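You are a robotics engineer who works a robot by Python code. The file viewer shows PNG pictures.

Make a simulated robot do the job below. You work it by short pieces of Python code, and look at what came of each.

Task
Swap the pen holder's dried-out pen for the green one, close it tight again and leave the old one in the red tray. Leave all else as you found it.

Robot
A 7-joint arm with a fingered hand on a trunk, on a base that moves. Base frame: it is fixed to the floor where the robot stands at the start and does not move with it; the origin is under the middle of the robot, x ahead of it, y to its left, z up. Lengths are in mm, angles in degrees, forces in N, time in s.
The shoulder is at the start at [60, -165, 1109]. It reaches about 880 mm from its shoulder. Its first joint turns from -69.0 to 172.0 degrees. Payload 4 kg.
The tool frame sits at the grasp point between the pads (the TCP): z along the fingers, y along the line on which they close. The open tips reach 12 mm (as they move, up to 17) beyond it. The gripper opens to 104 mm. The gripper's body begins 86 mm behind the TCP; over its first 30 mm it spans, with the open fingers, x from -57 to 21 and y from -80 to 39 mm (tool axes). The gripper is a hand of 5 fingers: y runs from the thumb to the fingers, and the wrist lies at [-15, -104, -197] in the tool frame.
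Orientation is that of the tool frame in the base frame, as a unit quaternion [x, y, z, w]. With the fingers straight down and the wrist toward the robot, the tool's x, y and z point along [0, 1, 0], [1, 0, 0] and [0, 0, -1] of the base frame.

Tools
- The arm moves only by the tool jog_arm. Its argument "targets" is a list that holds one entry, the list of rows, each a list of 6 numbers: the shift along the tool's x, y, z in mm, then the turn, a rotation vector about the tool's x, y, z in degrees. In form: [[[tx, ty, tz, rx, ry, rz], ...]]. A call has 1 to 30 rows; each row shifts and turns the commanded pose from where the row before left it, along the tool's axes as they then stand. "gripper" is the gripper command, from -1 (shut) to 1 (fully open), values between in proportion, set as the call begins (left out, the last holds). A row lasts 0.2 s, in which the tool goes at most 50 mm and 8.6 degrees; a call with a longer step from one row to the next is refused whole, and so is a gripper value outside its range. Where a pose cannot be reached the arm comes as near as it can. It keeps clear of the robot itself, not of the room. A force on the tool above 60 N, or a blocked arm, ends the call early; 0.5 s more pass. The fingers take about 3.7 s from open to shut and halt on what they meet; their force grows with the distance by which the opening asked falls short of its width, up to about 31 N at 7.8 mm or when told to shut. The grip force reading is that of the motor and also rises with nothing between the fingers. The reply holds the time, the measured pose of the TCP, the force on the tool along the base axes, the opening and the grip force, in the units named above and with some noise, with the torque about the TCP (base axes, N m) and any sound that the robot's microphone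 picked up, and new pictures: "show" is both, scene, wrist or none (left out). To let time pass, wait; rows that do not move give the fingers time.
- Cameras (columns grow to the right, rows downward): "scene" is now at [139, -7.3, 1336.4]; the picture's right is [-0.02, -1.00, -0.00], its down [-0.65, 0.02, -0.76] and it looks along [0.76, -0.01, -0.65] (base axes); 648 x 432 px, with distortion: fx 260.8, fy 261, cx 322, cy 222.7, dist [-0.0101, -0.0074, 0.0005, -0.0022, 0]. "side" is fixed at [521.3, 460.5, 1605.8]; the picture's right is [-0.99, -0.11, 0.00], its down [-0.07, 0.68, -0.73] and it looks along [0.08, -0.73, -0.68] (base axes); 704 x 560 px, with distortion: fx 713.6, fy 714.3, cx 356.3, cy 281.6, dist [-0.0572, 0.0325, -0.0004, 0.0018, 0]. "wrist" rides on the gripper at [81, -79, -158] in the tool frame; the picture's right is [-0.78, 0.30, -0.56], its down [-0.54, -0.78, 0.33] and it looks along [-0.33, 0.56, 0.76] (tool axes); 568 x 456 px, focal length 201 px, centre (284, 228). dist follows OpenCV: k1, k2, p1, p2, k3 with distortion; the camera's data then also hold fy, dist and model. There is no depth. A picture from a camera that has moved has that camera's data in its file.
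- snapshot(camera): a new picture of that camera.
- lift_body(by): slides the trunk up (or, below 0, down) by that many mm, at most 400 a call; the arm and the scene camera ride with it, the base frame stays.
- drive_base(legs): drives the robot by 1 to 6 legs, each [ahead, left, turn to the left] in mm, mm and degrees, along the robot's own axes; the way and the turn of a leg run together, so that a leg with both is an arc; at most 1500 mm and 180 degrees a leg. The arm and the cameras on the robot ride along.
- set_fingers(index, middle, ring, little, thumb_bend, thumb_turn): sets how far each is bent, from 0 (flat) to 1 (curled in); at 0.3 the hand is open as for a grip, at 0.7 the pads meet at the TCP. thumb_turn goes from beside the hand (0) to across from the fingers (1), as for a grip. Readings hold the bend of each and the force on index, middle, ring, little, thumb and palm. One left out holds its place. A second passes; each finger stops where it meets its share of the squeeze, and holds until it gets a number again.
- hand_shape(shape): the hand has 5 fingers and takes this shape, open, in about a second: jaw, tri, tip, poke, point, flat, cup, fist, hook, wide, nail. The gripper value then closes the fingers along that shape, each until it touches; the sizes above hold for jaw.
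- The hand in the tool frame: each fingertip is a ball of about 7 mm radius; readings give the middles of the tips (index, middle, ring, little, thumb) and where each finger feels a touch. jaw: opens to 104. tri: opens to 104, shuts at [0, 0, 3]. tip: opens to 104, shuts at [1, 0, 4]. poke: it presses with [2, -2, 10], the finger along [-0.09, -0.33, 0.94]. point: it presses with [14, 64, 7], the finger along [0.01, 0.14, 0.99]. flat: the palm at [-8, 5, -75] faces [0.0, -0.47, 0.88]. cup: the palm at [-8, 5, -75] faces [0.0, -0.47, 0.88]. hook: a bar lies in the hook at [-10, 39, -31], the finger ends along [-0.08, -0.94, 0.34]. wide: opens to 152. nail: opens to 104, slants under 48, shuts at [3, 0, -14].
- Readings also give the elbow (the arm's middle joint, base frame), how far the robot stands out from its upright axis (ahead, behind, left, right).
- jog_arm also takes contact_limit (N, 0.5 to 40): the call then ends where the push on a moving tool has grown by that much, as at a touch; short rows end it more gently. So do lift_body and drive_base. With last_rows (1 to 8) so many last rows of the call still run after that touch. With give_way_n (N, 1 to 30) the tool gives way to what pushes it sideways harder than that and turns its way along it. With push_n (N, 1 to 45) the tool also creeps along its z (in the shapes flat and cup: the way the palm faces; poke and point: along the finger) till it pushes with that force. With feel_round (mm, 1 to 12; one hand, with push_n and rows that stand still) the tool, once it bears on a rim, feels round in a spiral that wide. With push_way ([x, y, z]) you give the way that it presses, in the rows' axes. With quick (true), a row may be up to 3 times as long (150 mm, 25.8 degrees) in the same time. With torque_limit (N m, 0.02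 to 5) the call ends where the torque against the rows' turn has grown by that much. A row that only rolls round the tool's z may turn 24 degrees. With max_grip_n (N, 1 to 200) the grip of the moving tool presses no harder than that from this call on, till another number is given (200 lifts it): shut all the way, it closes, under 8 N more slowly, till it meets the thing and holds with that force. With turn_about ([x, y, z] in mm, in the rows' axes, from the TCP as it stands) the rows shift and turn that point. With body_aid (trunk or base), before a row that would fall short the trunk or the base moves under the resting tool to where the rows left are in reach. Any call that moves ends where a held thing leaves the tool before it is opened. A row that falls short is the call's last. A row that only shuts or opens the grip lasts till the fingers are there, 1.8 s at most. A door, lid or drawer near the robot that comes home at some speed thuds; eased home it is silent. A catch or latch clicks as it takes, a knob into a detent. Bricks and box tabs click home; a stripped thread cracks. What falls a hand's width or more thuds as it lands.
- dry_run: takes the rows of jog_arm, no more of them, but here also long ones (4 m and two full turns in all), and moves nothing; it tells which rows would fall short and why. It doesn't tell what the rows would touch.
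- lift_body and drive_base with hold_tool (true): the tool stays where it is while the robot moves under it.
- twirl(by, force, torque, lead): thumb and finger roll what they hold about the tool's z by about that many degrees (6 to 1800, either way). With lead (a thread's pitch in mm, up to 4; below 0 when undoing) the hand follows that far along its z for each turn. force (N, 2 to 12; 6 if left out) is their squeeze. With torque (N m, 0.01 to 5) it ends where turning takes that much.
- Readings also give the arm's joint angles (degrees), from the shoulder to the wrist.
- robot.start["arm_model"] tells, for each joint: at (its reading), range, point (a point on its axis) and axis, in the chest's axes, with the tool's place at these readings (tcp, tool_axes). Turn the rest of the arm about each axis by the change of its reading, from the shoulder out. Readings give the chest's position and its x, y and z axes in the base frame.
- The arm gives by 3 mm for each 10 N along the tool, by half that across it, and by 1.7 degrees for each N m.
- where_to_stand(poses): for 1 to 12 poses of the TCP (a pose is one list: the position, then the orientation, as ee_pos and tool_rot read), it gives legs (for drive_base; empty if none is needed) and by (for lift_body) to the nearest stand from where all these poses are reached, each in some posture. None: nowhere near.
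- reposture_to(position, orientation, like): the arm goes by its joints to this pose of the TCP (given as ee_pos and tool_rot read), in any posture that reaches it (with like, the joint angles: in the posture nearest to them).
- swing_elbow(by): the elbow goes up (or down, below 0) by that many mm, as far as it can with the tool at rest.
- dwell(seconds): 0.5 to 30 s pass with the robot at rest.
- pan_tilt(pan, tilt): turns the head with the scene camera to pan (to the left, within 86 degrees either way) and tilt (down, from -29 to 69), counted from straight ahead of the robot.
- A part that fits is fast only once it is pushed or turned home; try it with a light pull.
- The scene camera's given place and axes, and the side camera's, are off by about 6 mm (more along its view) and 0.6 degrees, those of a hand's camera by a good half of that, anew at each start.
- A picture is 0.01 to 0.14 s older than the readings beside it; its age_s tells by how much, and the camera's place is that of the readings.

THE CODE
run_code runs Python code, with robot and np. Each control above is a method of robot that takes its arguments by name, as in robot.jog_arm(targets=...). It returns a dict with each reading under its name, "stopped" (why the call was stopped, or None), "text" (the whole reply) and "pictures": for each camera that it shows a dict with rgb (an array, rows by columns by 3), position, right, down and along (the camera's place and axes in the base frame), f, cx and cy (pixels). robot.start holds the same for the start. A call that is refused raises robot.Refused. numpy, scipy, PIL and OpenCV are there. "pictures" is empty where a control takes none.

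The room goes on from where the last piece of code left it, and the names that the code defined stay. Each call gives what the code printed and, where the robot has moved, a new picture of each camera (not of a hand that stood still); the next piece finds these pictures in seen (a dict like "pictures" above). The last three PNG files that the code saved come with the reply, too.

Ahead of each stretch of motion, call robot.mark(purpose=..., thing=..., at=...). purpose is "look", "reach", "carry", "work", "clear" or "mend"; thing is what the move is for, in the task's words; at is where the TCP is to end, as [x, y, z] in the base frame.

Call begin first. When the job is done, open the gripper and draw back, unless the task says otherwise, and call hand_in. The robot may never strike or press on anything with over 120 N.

Request:
begin()

```text
The code runs in /workdir/runs/start0.
time: 0.0
ee_pos: [287.0, -483.6, 1089.4]
tool_rot: [0.707, 0.707, 0.0, -0.001]
contact_force: [0.5, -0.2, -0.3]
torque: [0.0, 0.02, 0.0]
grip_width: 103.6
grip_force: 0.1
shape: jaw
bend: [0.3, 0.3, 0.3, 0.3, 0.3, 0.97]
finger forces: [0.0, 0.1, 0.0, 0.1, 0.1, 0.0]
fingertips: [[6.2, 58.7, 3.1], [-10.8, 58.8, 4.6], [-28.6, 58.8, 0.2], [-42.8, 57.3, -18.9], [0.2, -59.0, 2.5]]
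joint angles: [70.8, 126.9, -49.3, 113.9, 114.8, -70.7, -5.6]
elbow: [-119.8, -446.2, 1187.6]
trunk travel left (down, up): [-604.0, 306.0]
robot x, y, heading: [2.4, 3.1, 0.2]
stands out: [363.0, 240.0, 240.0, 547.0]
chest position: [-1.0, -4.6, 1109.6]
chest axes: [[1.0, 0.0, 0.0002], [0.0, 1.0, 0.004], [-0.0002, -0.004, 1.0]]
head pan, tilt: [-1.2, 40.4]
at 0 s; pictures: scene, wrist, side
```

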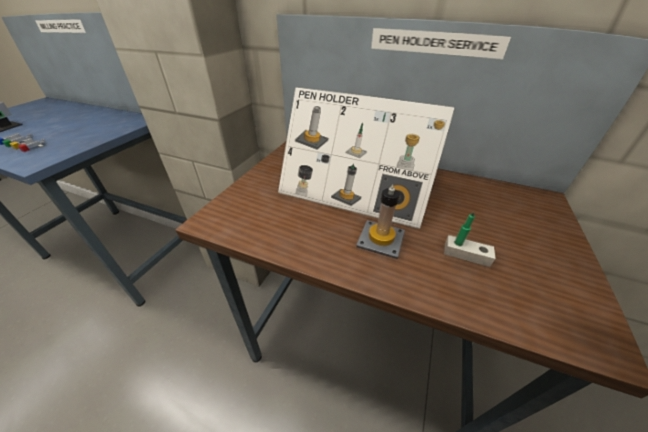

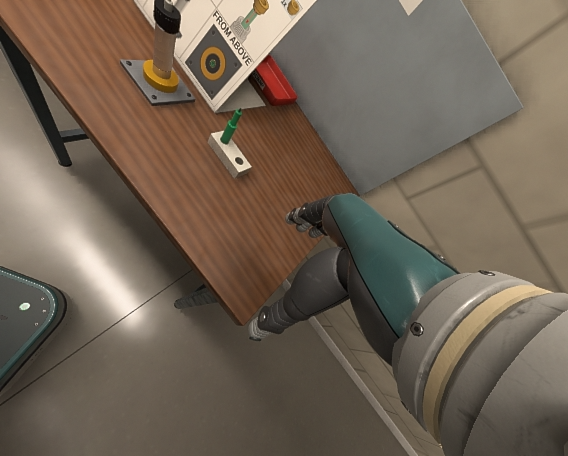

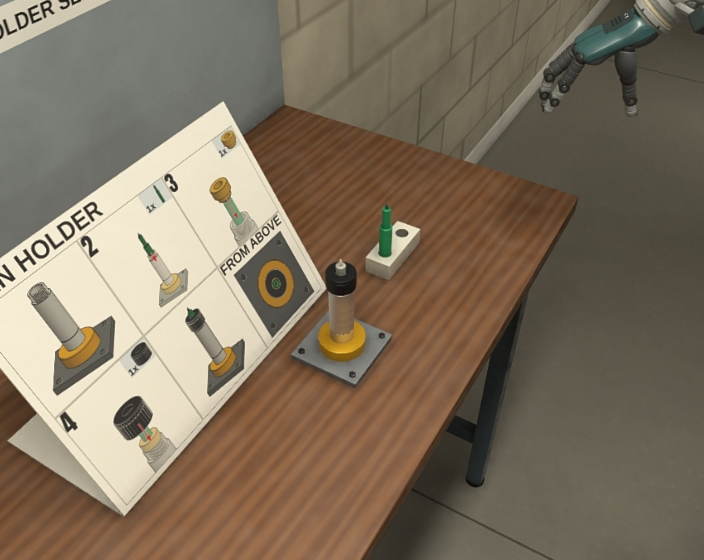

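```python
from PIL import Image
import cv2
print(robot.start.keys())
P=robot.start['pictures']
for k,v in P.items():
    print(k,{a:(b if a!='rgb' else b.shape) for a,b in v.items()})
print(robot.start['arm_model'])
def crop(pic,box,s,name):
    im=Image.fromarray(np.asarray(pic['rgb']).astype(np.uint8)).crop(box)
    im=im.resize((im.width*s,im.height*s),Image.BICUBIC); im.save(name)
crop(P['side'],(0,90,340,530),3,'a.png')
crop(P['side'],(270,180,450,400),5,'b.png')
crop(P['scene'],(270,75,510,280),5,'c.png')
```

```text
dict_keys(['stopped', 'text', 'time', 'ee_pos', 'tool_rot', 'contact_force', 'torque', 'grip_width', 'grip_force', 'shape', 'bend', 'finger forces', 'fingertips', 'joint angles', 'elbow', 'trunk travel left (down, up)', 'robot x, y, heading', 'stands out', 'chest position', 'chest axes', 'head pan, tilt', 'pictures', 'arm_model'])
scene {'position': array([ 139. ,   -7.3, 1336.4]), 'right': array([-0.0214, -0.9998, -0.004 ]), 'down': array([-0.6479,  0.0169, -0.7616]), 'along': array([ 0.7615, -0.0137, -0.6481]), 'f': 260.8, 'cx': 322.0, 'cy': 222.7, 'fy': 261.0, 'dist': array([-0.0101, -0.0074,  0.0005, -0.0022,  0.    ]), 'model': 'radial', 'age_s': 0.042, 'rgb': (432, 648, 3)}
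wrist {'position': array([ 209.1, -401.2, 1246.7]), 'right': array([ 0.2944, -0.7764,  0.5572]), 'down': array([-0.7769, -0.534 , -0.3338]), 'along': array([ 0.5566, -0.3346, -0.7604]), 'f': 200.6, 'cx': 284.0, 'cy': 228.0, 'age_s': 0.021, 'rgb': (456, 568, 3)}
side {'position': array([ 521.3,  460.5, 1605.8]), 'right': array([-0.9943, -0.1066,  0.    ]), 'down': array([-0.0725,  0.6768, -0.7325]), 'along': array([ 0.0781, -0.7284, -0.6807]), 'f': 713.6, 'cx': 356.3, 'cy': 281.6, 'fy': 714.3, 'dist': array([-0.0572,  0.0325, -0.0004,  0.0018,  0.    ]), 'model': 'radial', 'age_s': 0.077, 'rgb': (560, 704, 3)}
{'at': [70.84, 126.89, -49.28, 113.87, 114.8, -70.68, -5.61], 'range': [[-66.0, 170.0], [-23.0, 147.0], [-147.0, 147.0], [2.0, 144.0], [-164.0, 164.0], [-115.0, 115.0], [-172.0, 172.0]], 'point': [[60.2, -90.6, 0.3], [60.2, -160.6, 0.5], [2.3, -242.1, 21.0], [-116.9, -441.3, 77.0], [-23.7, -468.9, 115.0], [182.8, -488.7, 180.7], [215.9, -489.1, 136.8]], 'axis': [[0.0, -1.0, 0.004], [-0.3284, -0.0038, -0.9445], [-0.567, -0.799, 0.2003], [-0.2439, 0.3951, 0.8857], [0.9489, -0.0912, 0.302], [-0.0793, -0.9955, -0.0513], [0.602, -0.0068, -0.7984]], 'slides': [False, False, False, False, False, False, False], 'tcp': [287.3, -475.4, -16.6], 'tool_axes': [[0.0012, 1.0, -0.0076], [1.0, -0.0012, 0.0003], [0.0003, -0.0076, -1.0]]}
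at 0 s; pictures: a.png, b.png, c.png
```

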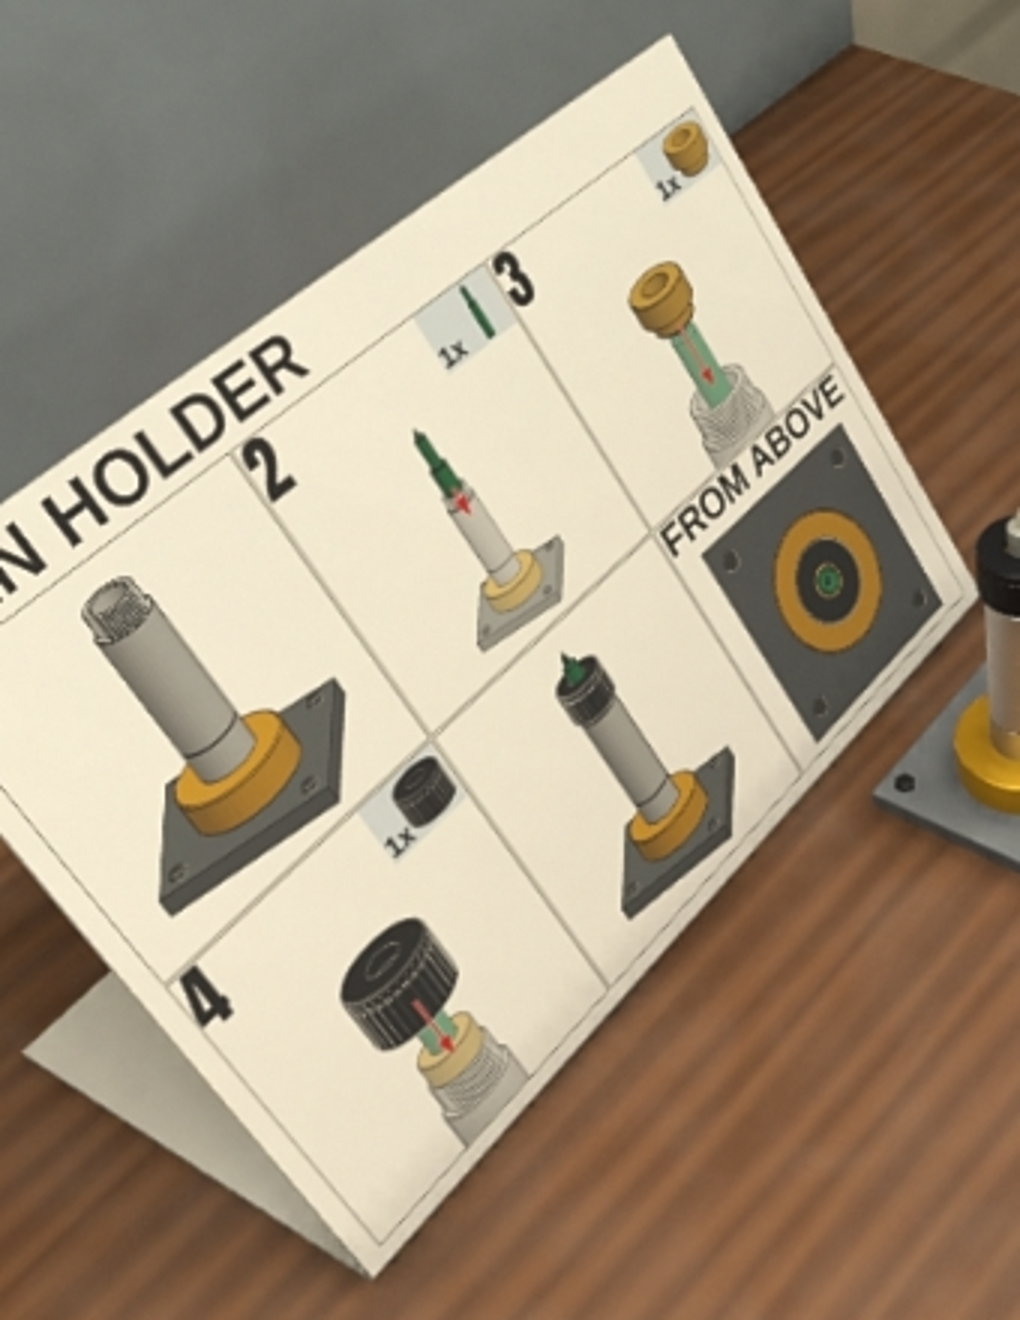

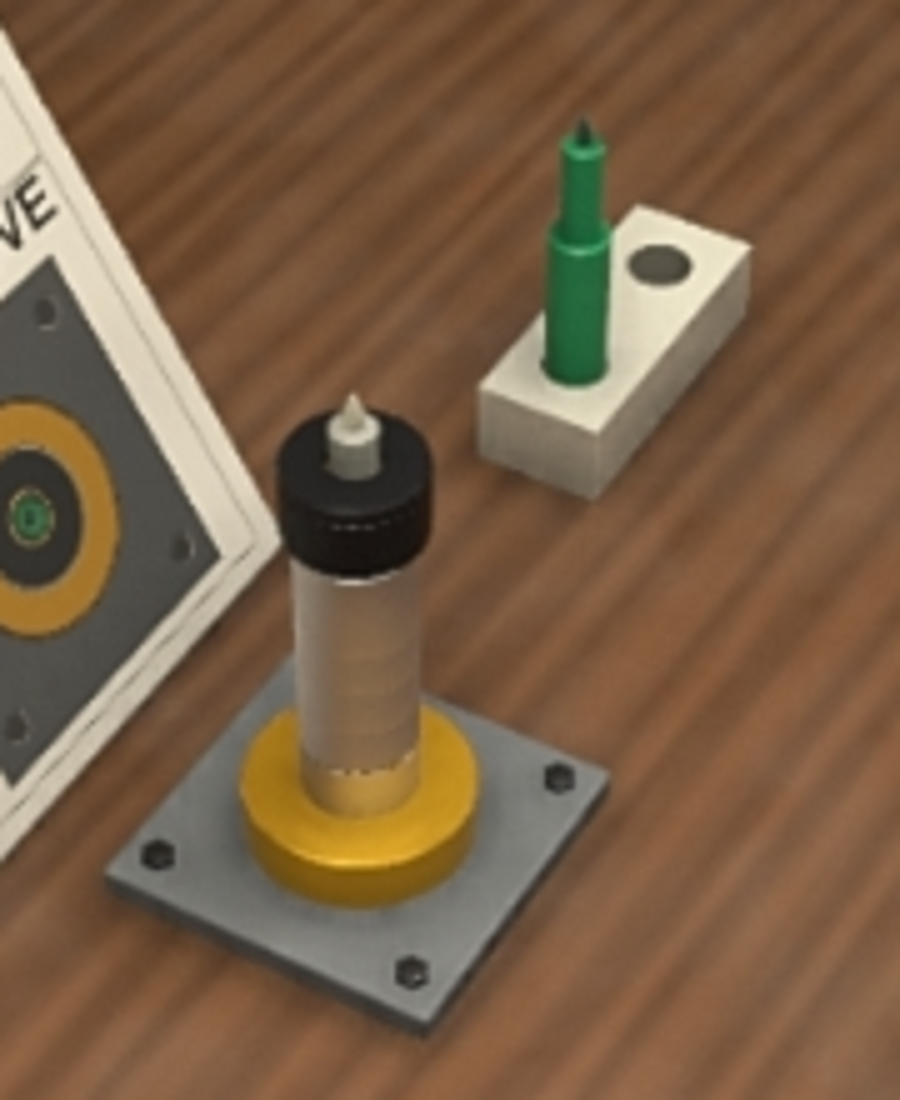

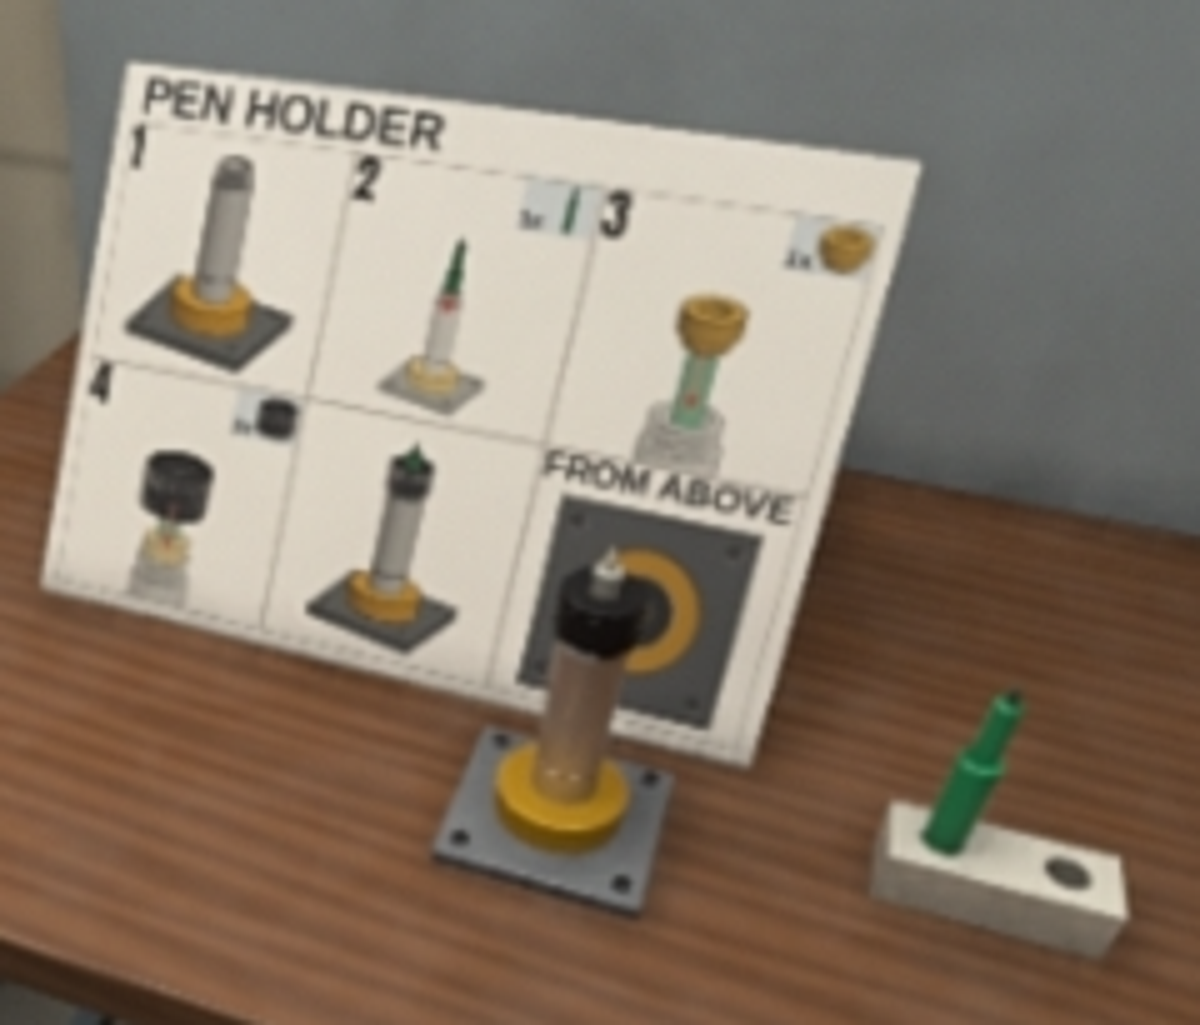

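```python
from scipy.spatial.transform import Rotation as Rot
def snap(cam,n=1):
    acc=None
    for i in range(n):
        r=robot.snapshot(camera=cam); p=r['pictures'][cam]
        a=np.asarray(p['rgb']).astype(float)
        acc=a if acc is None else acc+a
    p=dict(p); p['rgb']=acc/n; p['reading']={k:v for k,v in r.items() if k!='pictures'}
    return p
S0={c:snap(c,6) for c in ['scene','side','wrist']}
print(S0['side']['reading'])
def crop(pic,box,s,name,grid=True,gamma=1.0,pts=None):
    a=np.clip(np.asarray(pic['rgb']).astype(float),0,255)
    a=(255*(a/255)**gamma).astype(np.uint8)
    im=Image.fromarray(a).crop(box)
    im=im.resize((im.width*s,im.height*s),Image.BICUBIC)
    a=np.array(im)
    if grid:
        st=10 if s>=5 else 20
        for x in range((box[0]//st+1)*st,box[2],st):
            X=int((x-box[0]+0.5)*s); cv2.line(a,(X,0),(X,8),(0,255,255),1); cv2.putText(a,str(x),(X-12,20),0,0.4,(0,255,255),1)
        for y in range((box[1]//st+1)*st,box[3],st):
            Y=int((y-box[1]+0.5)*s); cv2.line(a,(0,Y),(8,Y),(0,255,255),1); cv2.putText(a,str(y),(10,Y+4),0,0.4,(0,255,255),1)
    if pts is not None:
        for q in pts:
            cv2.circle(a,(int(round((q[0]-box[0]+0.5)*s)),int(round((q[1]-box[1]+0.5)*s))),1,(255,0,255),-1)
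    if name: Image.fromarray(a).save(name)
    return a
crop(S0['side'],(280,190,430,395),6,'a.png',gamma=0.8)
crop(S0['scene'],(345,170,505,275),8,'b.png',gamma=0.8)
crop(S0['wrist'],(110,0,320,190),6,'c.png',gamma=0.8)
```

```text
{'stopped': None, 'text': 'taken', 'taken': ''}
at 0 s; pictures: a.png, b.png, c.png
```

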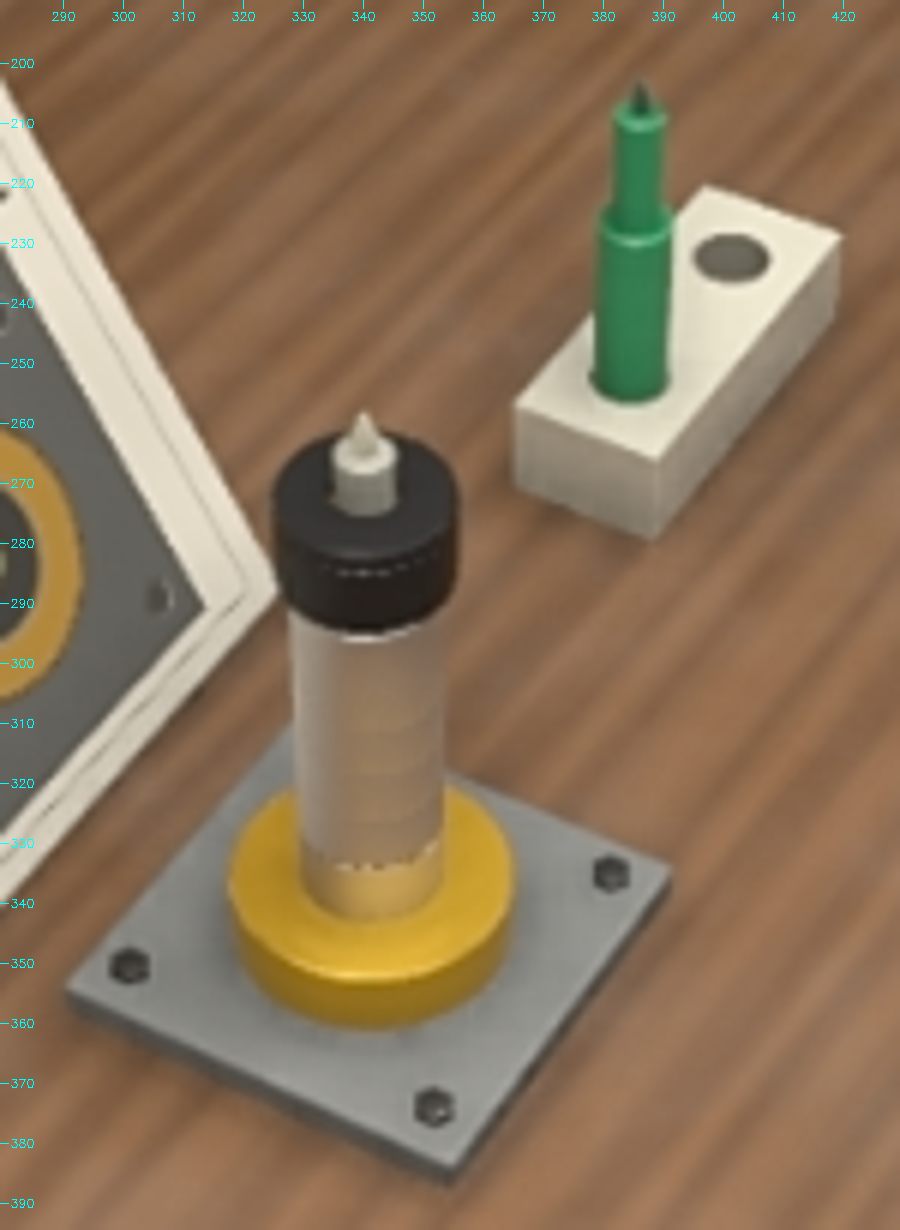

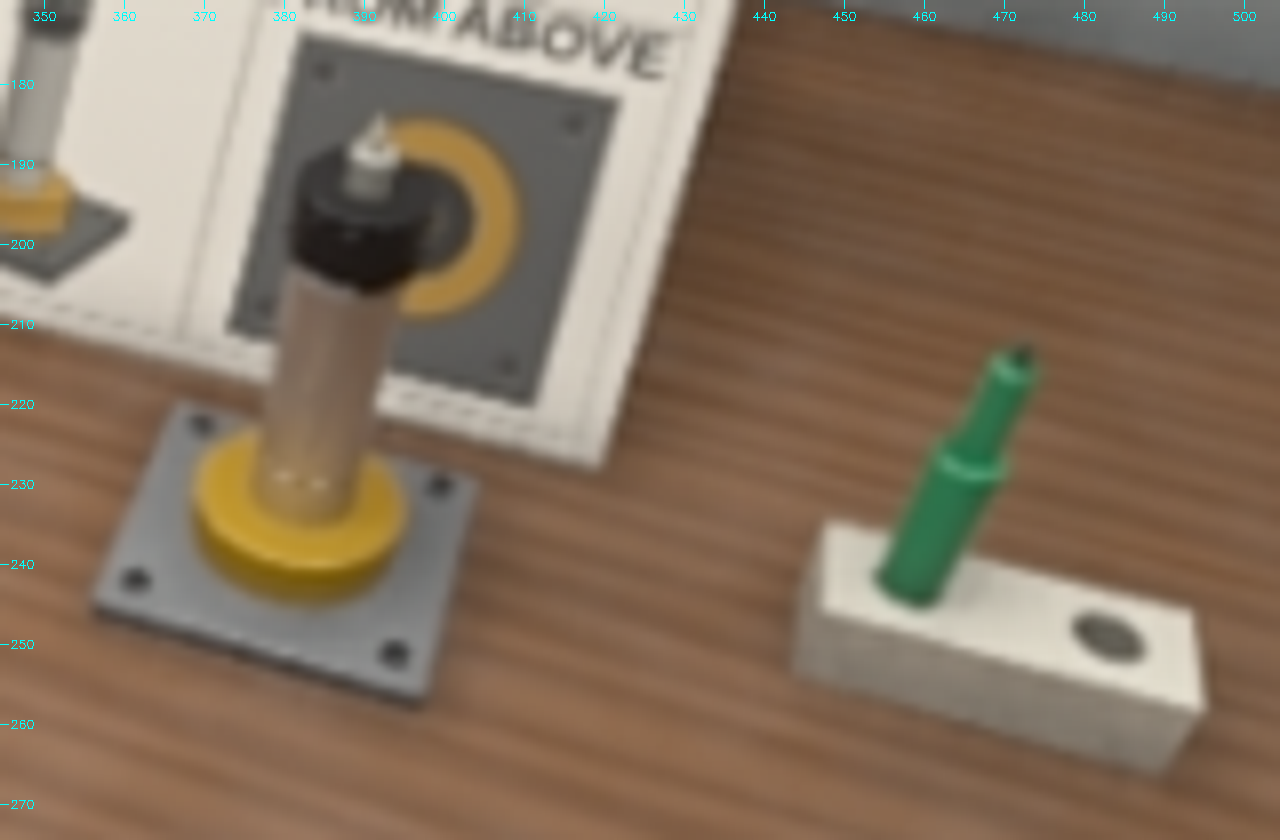

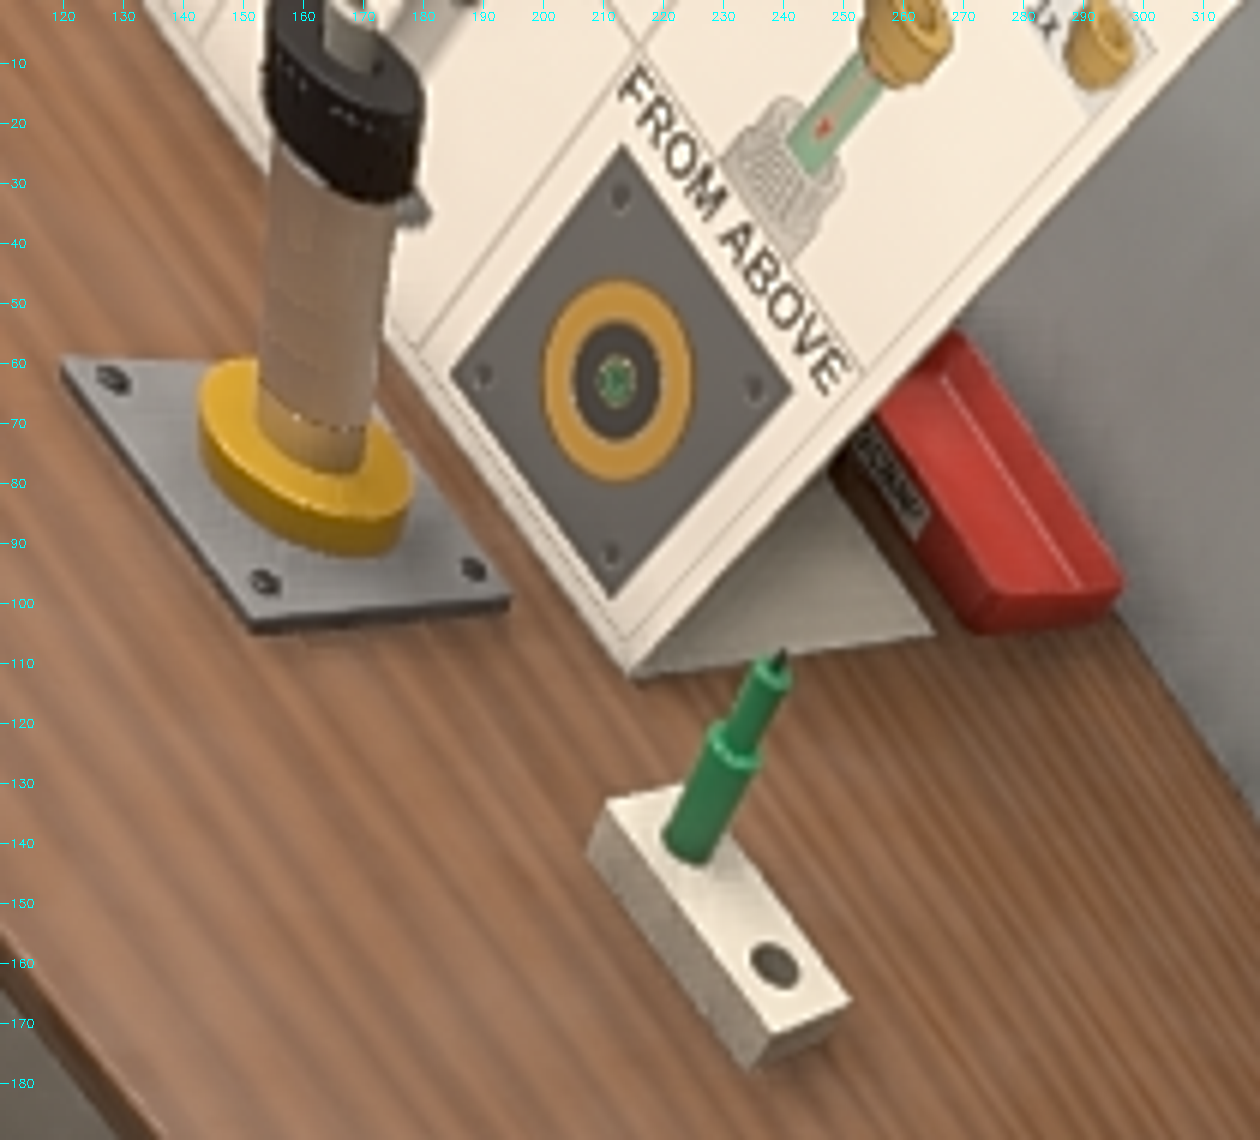

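```python
from scipy.optimize import least_squares
def camR(p):
    M=np.array([p['right'],p['down'],p['along']],float).T
    u,_,vt=np.linalg.svd(M); return u@vt
def proj(p,X,d=None):
    X=np.atleast_2d(X).astype(float); R=camR(p); c=np.array(p['position'],float)
    if d is not None:
        c=c+R@d[:3]; R=R@Rot.from_rotvec(np.radians(d[3:6])).as_matrix()
    q=(X-c)@R; x=q[:,0]/q[:,2]; y=q[:,1]/q[:,2]
    if 'dist' in p:
        k1,k2,p1,p2,k3=p['dist']; r2=x*x+y*y; g=1+k1*r2+k2*r2**2+k3*r2**3
        x,y=x*g+2*p1*x*y+p2*(r2+2*x*x), y*g+p1*(r2+2*y*y)+2*p2*x*y
    return np.c_[p['f']*x+p['cx'],p.get('fy',p['f'])*y+p['cy']]
def ray(p,uv,d=None):
    R=camR(p); c=np.array(p['position'],float)
    if d is not None:
        c=c+R@d[:3]; R=R@Rot.from_rotvec(np.radians(d[3:6])).as_matrix()
    K=np.array([[p['f'],0,p['cx']],[0,p.get('fy',p['f']),p['cy']],[0,0,1]])
    n=cv2.undistortPoints(np.array([[uv]],float),K,np.array(p.get('dist',np.zeros(5)),float))[0,0]
    v=R@np.r_[n,1]; return c,v/np.linalg.norm(v)
def onz(p,uv,z,d=None):
    c,v=ray(p,uv,d); return c+v*(z-c[2])/v[2]
def tri(rs):
    A=np.zeros((3,3));b=np.zeros(3)
    for c,v in rs:
        M=np.eye(3)-np.outer(v,v);A+=M;b+=M@c
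    return np.linalg.solve(A,b)
def px(box,s): return lambda X,Y:(box[0]+X/s-0.5,box[1]+Y/s-0.5)
a=px((280,190),6); b=px((345,170),8); c=px((110,0),6)
obs={
'boltFL':{'side':a(129,966),'scene':b(202,425)},
'boltNL':{'side':a(433,1107),'scene':b(135,580),'wrist':c(113,379)},
'boltNR':{'side':a(611,874),'scene':b(394,654),'wrist':c(265,582)},
'boltFR':{'scene':b(440,486),'wrist':c(473,569)},
'plFL':{'side':a(66,987),'scene':b(178,401)},
'plNL':{'side':a(453,1168),'scene':b(91,600),'wrist':c(60,358)},
'plNR':{'side':a(673,868),'scene':b(426,698),'wrist':c(251,622)},
'plFR':{'scene':b(481,478),'wrist':c(511,597)},
'hole':{'side':a(731,258),'scene':b(1108,638),'wrist':c(775,966)},
'bNL':{'side':a(657,457),'scene':b(818,606),'wrist':c(606,801)},
'bNR':{'side':a(843,235),'scene':b(1206,711),'wrist':c(775,1035)},
'bFR':{'side':a(706,184),'scene':b(1193,610),'wrist':c(853,998)},
'bFL':{'side':a(514,405),'scene':b(827,521)},
'bNLb':{'side':a(654,541),'scene':b(793,674),'wrist':c(586,853)},
'bNRb':{'side':a(834,316),'scene':b(1163,776),'wrist':c(747,1071)},
'gtip':{'side':a(641,80),'scene':b(1027,342),'wrist':c(785,648)},
'otip':{'side':a(364,409),'scene':b(380,115)},
'cardBR':{'side':a(283,592),'scene':b(603,470),'wrist':c(632,678)},
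'cardTR':{'side':(223,101.2),'scene':(453.8,106.8)},
'cardBL':{'side':(124,515),'scene':(278,191.5)},
'tabNR':{'side':(577,199),'wrist':(243,322)},
'tabFR':{'side':(285,105),'scene':(565,192),'wrist':(358,193)},
}
cams=['scene','side','wrist']; names=list(obs)
X0=np.array([tri([ray(S0[k],uv) for k,uv in obs[n].items()]) for n in names])
def res(v):
    D=v[:18].reshape(3,6); X=v[18:].reshape(-1,3); r=[]
    for i,n in enumerate(names):
        for k,uv in obs[n].items():
            r+=list((proj(S0[k],X[i],D[cams.index(k)])[0]-uv)/(1.2 if n.startswith('tab') else 0.4))
    for j,s in enumerate([1,1,0.55]):
        r+=list(D[j]/(s*np.array([3.5,3.5,6,.35,.35,.35])))
    return np.array(r)
o=least_squares(res,np.r_[np.zeros(18),X0.ravel()])
D=dict(zip(cams,o.x[:18].reshape(3,6))); X=dict(zip(names,o.x[18:].reshape(-1,3)))
np.set_printoptions(precision=2,suppress=True,linewidth=150)
print(o.cost,D)
for i,n in enumerate(names): print(n,X0[i],X[n])
```

```text
14.028271549744439 {'scene': array([ 4.02, -0.81,  6.95, -0.15,  0.24, -0.08]), 'side': array([-0.22,  4.  , -1.73, -0.51, -0.23,  0.03]), 'wrist': array([ 0.18,  0.  , -3.66,  0.05, -0.02,  0.09])}
boltFL [ 656.96 -145.92  899.93] [ 665.01 -150.14  885.18]
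boltNL [ 589.88 -120.29  889.97] [ 593.37 -117.85  884.92]
boltNR [ 557.53 -191.85  890.29] [ 561.04 -189.56  884.8 ]
boltFR [ 641.97 -220.18  875.98] [ 633.27 -221.53  884.36]
plFL [ 670.07 -139.87  898.9 ] [ 678.24 -143.89  883.88]
plNL [ 584.52 -106.69  887.25] [ 587.84 -104.25  882.11]
plNR [ 543.14 -197.93  887.07] [ 546.83 -195.51  881.6 ]
plFR [ 645.09 -234.73  875.36] [ 636.56 -235.83  883.42]
hole [ 542.62 -391.01  908.03] [ 547.12 -390.75  900.88]
bNL [ 556.72 -313.01  907.9 ] [ 560.58 -311.78  901.71]
bNR [ 514.6  -404.42  908.07] [ 518.99 -404.32  900.48]
bFR [ 551.42 -419.84  909.67] [ 555.95 -419.89  902.13]
bFL [ 590.66 -322.46  914.91] [ 597.11 -327.97  901.27]
bNLb [ 556.33 -313.45  880.17] [ 560.44 -312.24  873.43]
bNRb [ 515.01 -403.71  881.31] [ 519.59 -403.82  873.22]
gtip [ 565.17 -343.    998.32] [ 568.86 -341.64  993.27]
otip [ 606.59 -167.06 1048.06] [ 612.11 -170.42 1037.24]
cardBR [ 645.06 -282.82  882.97] [ 649.36 -281.41  876.63]
cardTR [ 779.   -337.08 1151.38] [ 785.49 -341.75 1141.45]
cardBL [808.36 108.72 900.47] [820.5  107.4  884.08]
tabNR [ 254.65 -548.27  890.7 ] [ 255.2  -556.76  866.77]
tabFR [ 797.86 -790.08  888.91] [ 806.39 -797.73  878.56]
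at 0 s; pictures: none, as the robot has not moved
```

```python
groups=[['boltFL','boltNL','boltNR','boltFR'],['plFL','plNL','plNR','plFR'],['hole','bNL','bNR','bFR','bFL'],['bNLb','bNRb','cardBR','cardBL','tabNR','tabFR']]
def res2(v):
    r=list(res(v)); X=v[18:].reshape(-1,3)
    for g in groups:
        z=np.array([X[names.index(n),2] for n in g]); r+=list((z-z.mean())/(1.5 if 'tabNR' in g else 0.3))
    return np.array(r)
o=least_squares(res2,o.x)
D=dict(zip(cams,o.x[:18].reshape(3,6))); X=dict(zip(names,o.x[18:].reshape(-1,3)))
print(o.cost,D)
for i,n in enumerate(names): print(n,X[n])
zt=np.mean([X[n][2] for n in groups[3]]); print('table',zt)
w=S0['wrist']
for n,uv,z in [('foot back R',c(938,633),zt),('tray bottom NR',c(975,634),zt),('tray bottom FR',c(1110,620),zt),('rim NR',c(990,595),zt+30),('rim FR',c(1128,585),zt+30),('rim FL?',c(957,330),zt+30),('rim N',c(875,405),zt+30),('floor far a',c(941,373),zt+2),('floor far b',c(1080,588),zt+2),('panel foot',c(1260,828),zt),('panel foot',c(1122,615),zt)]:
    print(n,onz(w,uv,z,D['wrist']))
for uv in [(177,231),(648,386),(285,146),(565,192),(440,170)]: print(uv,onz(S0['scene'],uv,zt,D['scene']))
print('panel top R',tri([ray(S0['wrist'],(523,107),D['wrist']),(X['tabFR'],np.array([0,0,1.]))]))
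# rectify the card
BR,TR,BL=X['cardBR'],X['cardTR'],X['cardBL']
ex=(BR-BL); W=np.linalg.norm(ex); ex/=W; ey=BR-TR; H=np.linalg.norm(ey); ey/=H
print(W,H)
def rect(pic,d,x0,x1,y0,y1,s):
    xs,ys=np.meshgrid(np.arange(x0,x1,1/s),np.arange(y0,y1,1/s))
    Pp=(BL-ey*H)+xs.reshape(-1,1)*ex+ys.reshape(-1,1)*ey
    uv=proj(pic,Pp,d).astype(np.float32).reshape(xs.shape+(2,))
    return cv2.remap(np.clip(pic['rgb'],0,255).astype(np.uint8),uv[...,0],uv[...,1],cv2.INTER_CUBIC)
Image.fromarray(rect(S0['side'],D['side'],0,W,0,H,3.5)).save('a.png')
crop(S0['wrist'],(230,170,440,360),5,'b.png',gamma=0.7)
```

```text
23.107925134466903 {'scene': array([ 3.94, -1.51,  7.47, -0.42,  0.43, -0.27]), 'side': array([-0.94,  4.04, -0.38, -0.44,  0.01, -0.27]), 'wrist': array([ 0.01,  0.3 , -4.32, -0.02, -0.04, -0.03])}
boltFL [ 661.08 -151.26  885.9 ]
boltNL [ 589.66 -119.19  885.91]
boltNR [ 557.47 -190.72  885.98]
boltFR [ 629.05 -222.51  885.92]
plFL [ 674.63 -145.8   883.33]
plNL [ 584.09 -105.65  883.24]
plNR [ 543.19 -196.6   883.26]
plFR [ 633.83 -236.57  883.37]
hole [ 543.51 -390.68  903.36]
bNL [ 557.07 -312.32  903.42]
bNR [ 515.42 -404.09  903.34]
bFR [ 552.7  -420.31  903.53]
bFL [ 593.36 -328.03  903.37]
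bNLb [ 556.63 -312.63  875.75]
bNRb [ 515.89 -403.65  876.18]
gtip [ 565.85 -341.91  994.58]
otip [ 609.32 -171.36 1037.63]
cardBR [ 645.48 -282.07  877.81]
cardTR [ 783.13 -341.85 1141.04]
cardBL [817.8  104.2  879.53]
tabNR [ 253.28 -552.01  876.67]
tabFR [ 803.73 -799.53  877.77]
table 877.283668619823
foot back R [ 823.81 -360.92  877.28]
tray bottom NR [ 846.74 -375.16  877.28]
tray bottom FR [ 957.78 -429.54  877.28]
rim NR [ 830.7  -371.88  907.28]
rim FR [ 940.18 -425.47  907.28]
rim FL? [1009.72 -276.2   907.28]
rim N [ 886.49 -277.15  907.28]
floor far a [1021.94 -277.01  879.28]
floor far b [ 955.97 -405.59  879.28]
panel foot [ 904.19 -567.81  877.28]
panel foot [ 972.3  -433.92  877.28]
(177, 231) [647.13 346.92 877.28]
(648, 386) [ 259.06 -546.51  877.28]
(285, 146) [1149.92  111.99  877.28]
(565, 192) [ 808.26 -806.87  877.28]
(440, 170) [ 948.78 -449.32  877.28]
panel top R [ 802.08 -801.94 1294.54]
422.9639181624388 303.00318528978374
at 0 s; pictures: a.png, b.png
```

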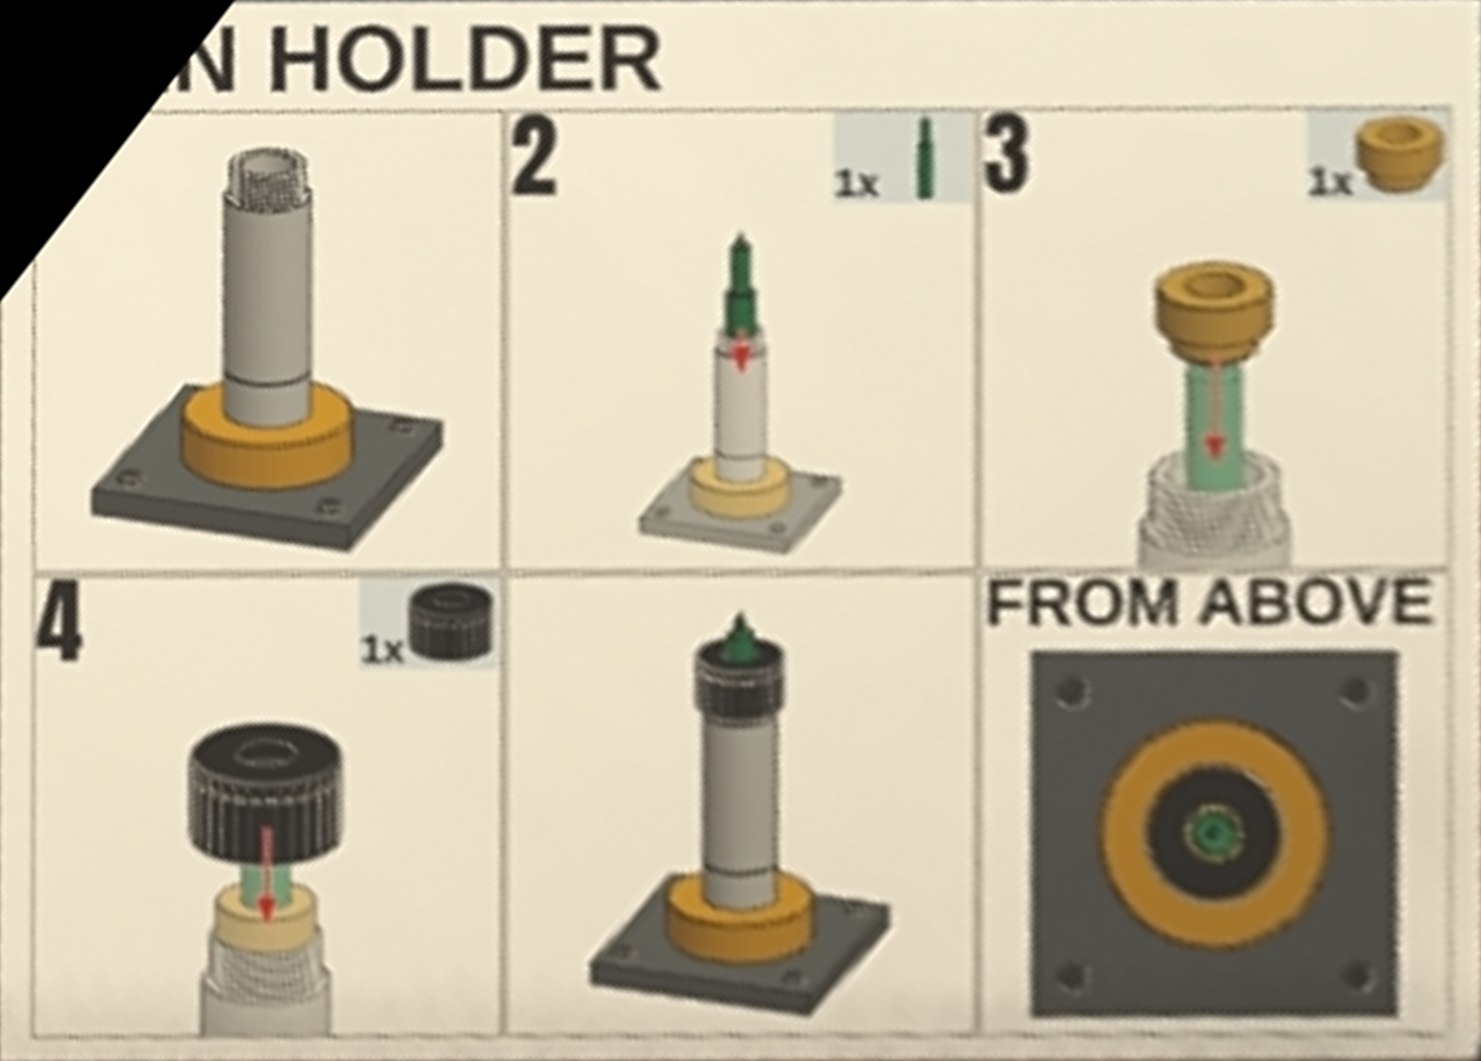

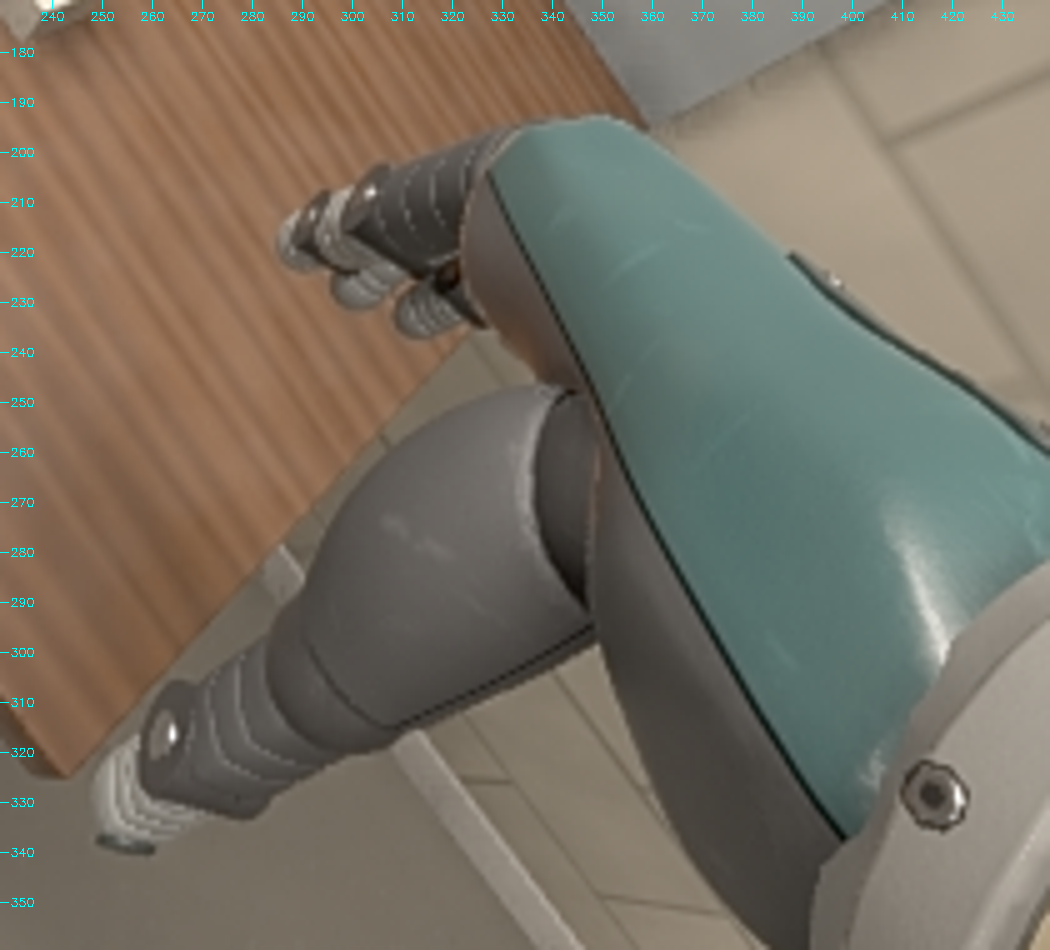

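```python
am=robot.start['arm_model']
q0=np.array(am['at']); AP=np.array(am['point']); AX=np.array(am['axis']); AX/=np.linalg.norm(AX,axis=1)[:,None]; RNG=np.array(am['range'])
def fk(q):
    R=np.eye(3); t=np.zeros(3); pts=[]
    for i in range(7):
        pts.append(R@AP[i]+t)
        Ri=Rot.from_rotvec(AX[i]*np.radians(q[i]-q0[i])).as_matrix()
        t=t+R@(AP[i]-Ri@AP[i]); R=R@Ri
    return R@np.array(am['tcp'])+t, R@np.array(am['tool_axes']).T, np.array(pts)
th=np.radians(-24.1); U=np.array([np.cos(th),np.sin(th),0]); V=np.array([-np.sin(th),np.cos(th),0]); Z=np.array([0,0,1.])
def uvz(u,v,z): return U*u+V*v+Z*z
def touv(p): p=np.array(p); return np.array([p@U,p@V,p@Z]).T
R0=np.array([[0,1,0],[1,0,0],[0,0,-1.]]).T
def Rdown(yaw): return Rot.from_euler('z',yaw,degrees=True).as_matrix()@R0
def Rtilt(yaw,t): return Rdown(yaw)@Rot.from_euler('y',t,degrees=True).as_matrix()
def pose7(p,R): return [float(x) for x in np.r_[p,Rot.from_matrix(R).as_quat()]]
def ik(p,R,chest,head,qi=q0):
    Rc=Rot.from_euler('z',head,degrees=True).as_matrix()
    pl=Rc.T@(p-chest); Rl=Rc.T@R
    def f(q):
        a,b,_=fk(q); return np.r_[a-pl,200*Rot.from_matrix(Rl.T@b).as_rotvec(),0.01*(q-qi)]
    o=least_squares(f,np.clip(qi,RNG[:,0]+3.1,RNG[:,1]-3.1),bounds=(RNG[:,0]+3,RNG[:,1]-3))
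    return o.x,np.linalg.norm(o.fun[:6]),(Rc@fk(o.x)[2].T).T+chest
print(Rtilt(-24,60))
Hx=np.array([609.3,-171,1005])
for yaw,t in [(-24,60),(-24,45),(-40,55),(-10,55)]:
    tp=pose7(uvz(965,50,945),Rtilt(yaw,t))
    r=robot.where_to_stand(poses=[tp]); print(yaw,t,r['text'])
    r=robot.where_to_stand(poses=[tp,pose7(Hx,Rdown(0)),pose7(Hx,Rdown(90)),pose7(Hx+[0,0,140],Rdown(20)),pose7(uvz(540,20,890),Rdown(20)),pose7([566,-342,975],Rdown(20))]); print('  all',r['text'])
for ch,hd in [(np.array([0,-4.6,1109.6]),0),(uvz(150,0,1209),-24),(uvz(170,-40,1209),0),(uvz(170,0,1209),0)]:
    print('stand',ch,hd)
    for sg in [1,-1]:
        q=q0
        for yaw in range(0,sg*181,sg*30):
            q,e,pts=ik(Hx,Rdown(yaw),ch,hd,q); print(yaw,q.round(),round(e,1),pts[3].round())
            if e>3: break
    q,e,pts=ik(uvz(965,50,945),Rtilt(-24,55),ch,hd); print('tray',q.round(),e,touv(pts[3:]).round())
```

```text
[[ 0.2   0.91  0.35]
 [ 0.46 -0.41  0.79]
 [ 0.87  0.   -0.5 ]]
-24 60 legs: [[225.0, -75.0, 0.0]]
by: 0.0
  all legs: [[150.0, -225.0, 0.0]]
by: 0.0
-24 45 legs: [[225.0, -75.0, 0.0]]
by: 0.0
  all legs: [[150.0, -225.0, 0.0]]
by: 0.0
-40 55 legs: [[150.0, -150.0, 0.0]]
by: 0.0
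  all legs: [[150.0, -225.0, 0.0]]
by: 0.0
-10 55 legs: [[225.0, -150.0, 0.0]]
by: 0.0
  all legs: [[225.0, -225.0, 0.0]]
by: -200.0
stand [   0.    -4.6 1109.6] 0
0 [ 85.  49. -68. 100.  62. -84.  48.] 0.0 [ 298. -409. 1099.]
30 [ 82.  51. -62.  94.  79. -75.  11.] 0.0 [ 288. -417. 1087.]
60 [ 79.  46. -56.  81.  96. -81. -28.] 0.0 [ 306. -399. 1076.]
90 [ 82.  37. -55.  64. 104. -97. -61.] 0.0 [ 339. -359. 1082.]
120 [  91.   28.  -68.   44.  113. -112.  -93.] 0.0 [ 369. -309. 1122.]
150 [ 111.   15. -140.   34.  161. -112. -138.] 9.4 [ 376. -240. 1215.]
0 [ 85.  49. -68. 100.  62. -84.  48.] 0.0 [ 298. -409. 1099.]
-30 [  87.   41.  -71.   98.   53. -102.   77.] 0.0 [ 328. -376. 1106.]
-60 [  98.   34.  -86.   89.   61. -112.  106.] 0.0 [ 350. -339. 1154.]
-90 [ 111.   24. -109.   74.   85. -112.  132.] 0.0 [ 360. -285. 1219.]
-120 [ 116.   12. -130.   56.  112. -112.  149.] 0.0 [ 368. -221. 1246.]
-150 [ 117.    8. -144.   46.  136. -112.  168.] 14.3 [ 370. -200. 1248.]
tray [  87.   25. -144.    9.   29.   33.  169.] 60.19741867383123 [[ 461. -118. 1077.]
 [ 566. -121. 1075.]
 [ 779. -103. 1036.]
 [ 820.  -73. 1015.]]
stand [ 136.93  -61.25 1209.  ] -24
0 [ 74.  23. -74. 117.  47. -88.  63.] 0.0 [ 363. -463. 1126.]
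30 [ 72.  28. -71. 113.  63. -72.  27.] 0.0 [ 339. -484. 1121.]
60 [ 70.  26. -65. 102.  84. -72. -14.] 0.0 [ 343. -475. 1108.]
90 [ 70.  19. -62.  89.  98. -85. -49.] 0.0 [ 371. -446. 1106.]
120 [  73.   11.  -64.   75.  105. -101.  -78.] 0.0 [ 405. -406. 1119.]
150 [  81.    4.  -75.   64.  111. -112. -106.] 0.0 [ 433. -372. 1161.]
180 [  95.   -3. -101.   60.  124. -112. -139.] 0.0 [ 450. -335. 1238.]
0 [ 74.  23. -74. 117.  47. -88.  63.] 0.0 [ 363. -463. 1126.]
-30 [  73.   13.  -75.  113.   40. -110.   90.] 0.0 [ 397. -419. 1119.]
-60 [  91.    6.  -92.  103.   62. -112.  128.] 0.0 [ 430. -387. 1215.]
-90 [ 100.   -1. -101.   90.   84. -112.  154.] 0.0 [ 444. -343. 1263.]
-120 [ 114.  -12. -122.   76.  118. -100.  169.] 0.0 [ 441. -279. 1333.]
-150 [ 120.  -20. -144.   63.  153.  -96.  169.] 23.6 [ 435. -230. 1354.]
tray [ 74.  -1. -53.   7. 114. -40.  -9.] 7.960855870974554 [[ 540. -139. 1126.]
 [ 639. -143. 1092.]
 [ 850. -118. 1047.]
 [ 884.  -83. 1022.]]
stand [ 138.85 -105.93 1209.  ] 0
0 [ 69.  44. -68. 130.  46. -97.  75.] 0.0 [ 441. -491. 1126.]
30 [ 67.  52. -65. 127.  59. -75.  42.] 0.0 [ 407. -525. 1133.]
60 [ 65.  53. -61. 119.  81. -67.   0.] 0.0 [ 399. -530. 1127.]
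90 [ 64.  48. -57. 107.  99. -77. -37.] 0.0 [ 421. -507. 1115.]
120 [ 67.  39. -58.  95. 108. -94. -65.] 0.0 [ 455. -469. 1112.]
150 [  71.   31.  -61.   86.  110. -110.  -90.] 0.0 [ 486. -427. 1119.]
180 [  87.   27.  -86.   81.  119. -112. -119.] 0.0 [ 510. -404. 1194.]
0 [ 69.  44. -68. 130.  46. -97.  75.] 0.0 [ 441. -491. 1126.]
-30 [  81.   36.  -82.  125.   51. -112.  110.] 0.0 [ 483. -449. 1168.]
-60 [  98.   27. -100.  115.   73. -112.  145.] 0.0 [ 508. -403. 1251.]
-90 [ 103.   21. -107.  103.   93. -112.  169.] 0.0 [ 517. -368. 1278.]
-120 [ 126.    1. -144.   90.  136.  -87.  169.] 12.0 [ 483. -263. 1398.]
tray [ 61.  46. -66.  59. 104. -23.  31.] 0.004952498415701186 [[ 589. -282. 1097.]
 [ 683. -241. 1077.]
 [ 861. -120. 1046.]
 [ 894.  -84. 1021.]]
stand [ 155.18  -69.42 1209.  ] 0
0 [ 67.  52. -66. 134.  47. -94.  73.] 0.0 [ 424. -487. 1130.]
30 [ 65.  60. -63. 131.  62. -72.  38.] 0.0 [ 385. -517. 1141.]
60 [ 62.  61. -58. 122.  85. -66.  -4.] 0.0 [ 380. -519. 1136.]
90 [ 62.  54. -55. 110. 102. -77. -40.] 0.0 [ 407. -497. 1121.]
120 [ 65.  46. -57.  99. 110. -94. -67.] 0.0 [ 446. -462. 1115.]
150 [  69.   37.  -60.   91.  112. -111.  -90.] 0.0 [ 482. -422. 1118.]
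180 [  87.   34.  -87.   88.  119. -112. -120.] 0.0 [ 509. -403. 1195.]
0 [ 67.  52. -66. 134.  47. -94.  73.] 0.0 [ 424. -487. 1130.]
-30 [  78.   43.  -79.  131.   50. -112.  107.] 0.0 [ 473. -447. 1161.]
-60 [  99.   34. -101.  121.   72. -112.  144.] 0.0 [ 506. -403. 1250.]
-90 [ 106.   27. -110.  110.   93. -110.  169.] 0.0 [ 517. -365. 1291.]
-120 [ 128.    8. -144.   96.  132.  -86.  169.] 17.0 [ 493. -266. 1404.]
tray [ 59.  50. -64.  59. 111. -25.  24.] 0.003265183007927353 [[ 579. -264. 1098.]
 [ 675. -230. 1077.]
 [ 861. -120. 1046.]
 [ 894.  -84. 1021.]]
at 0 s; pictures: scene, wrist, side
```

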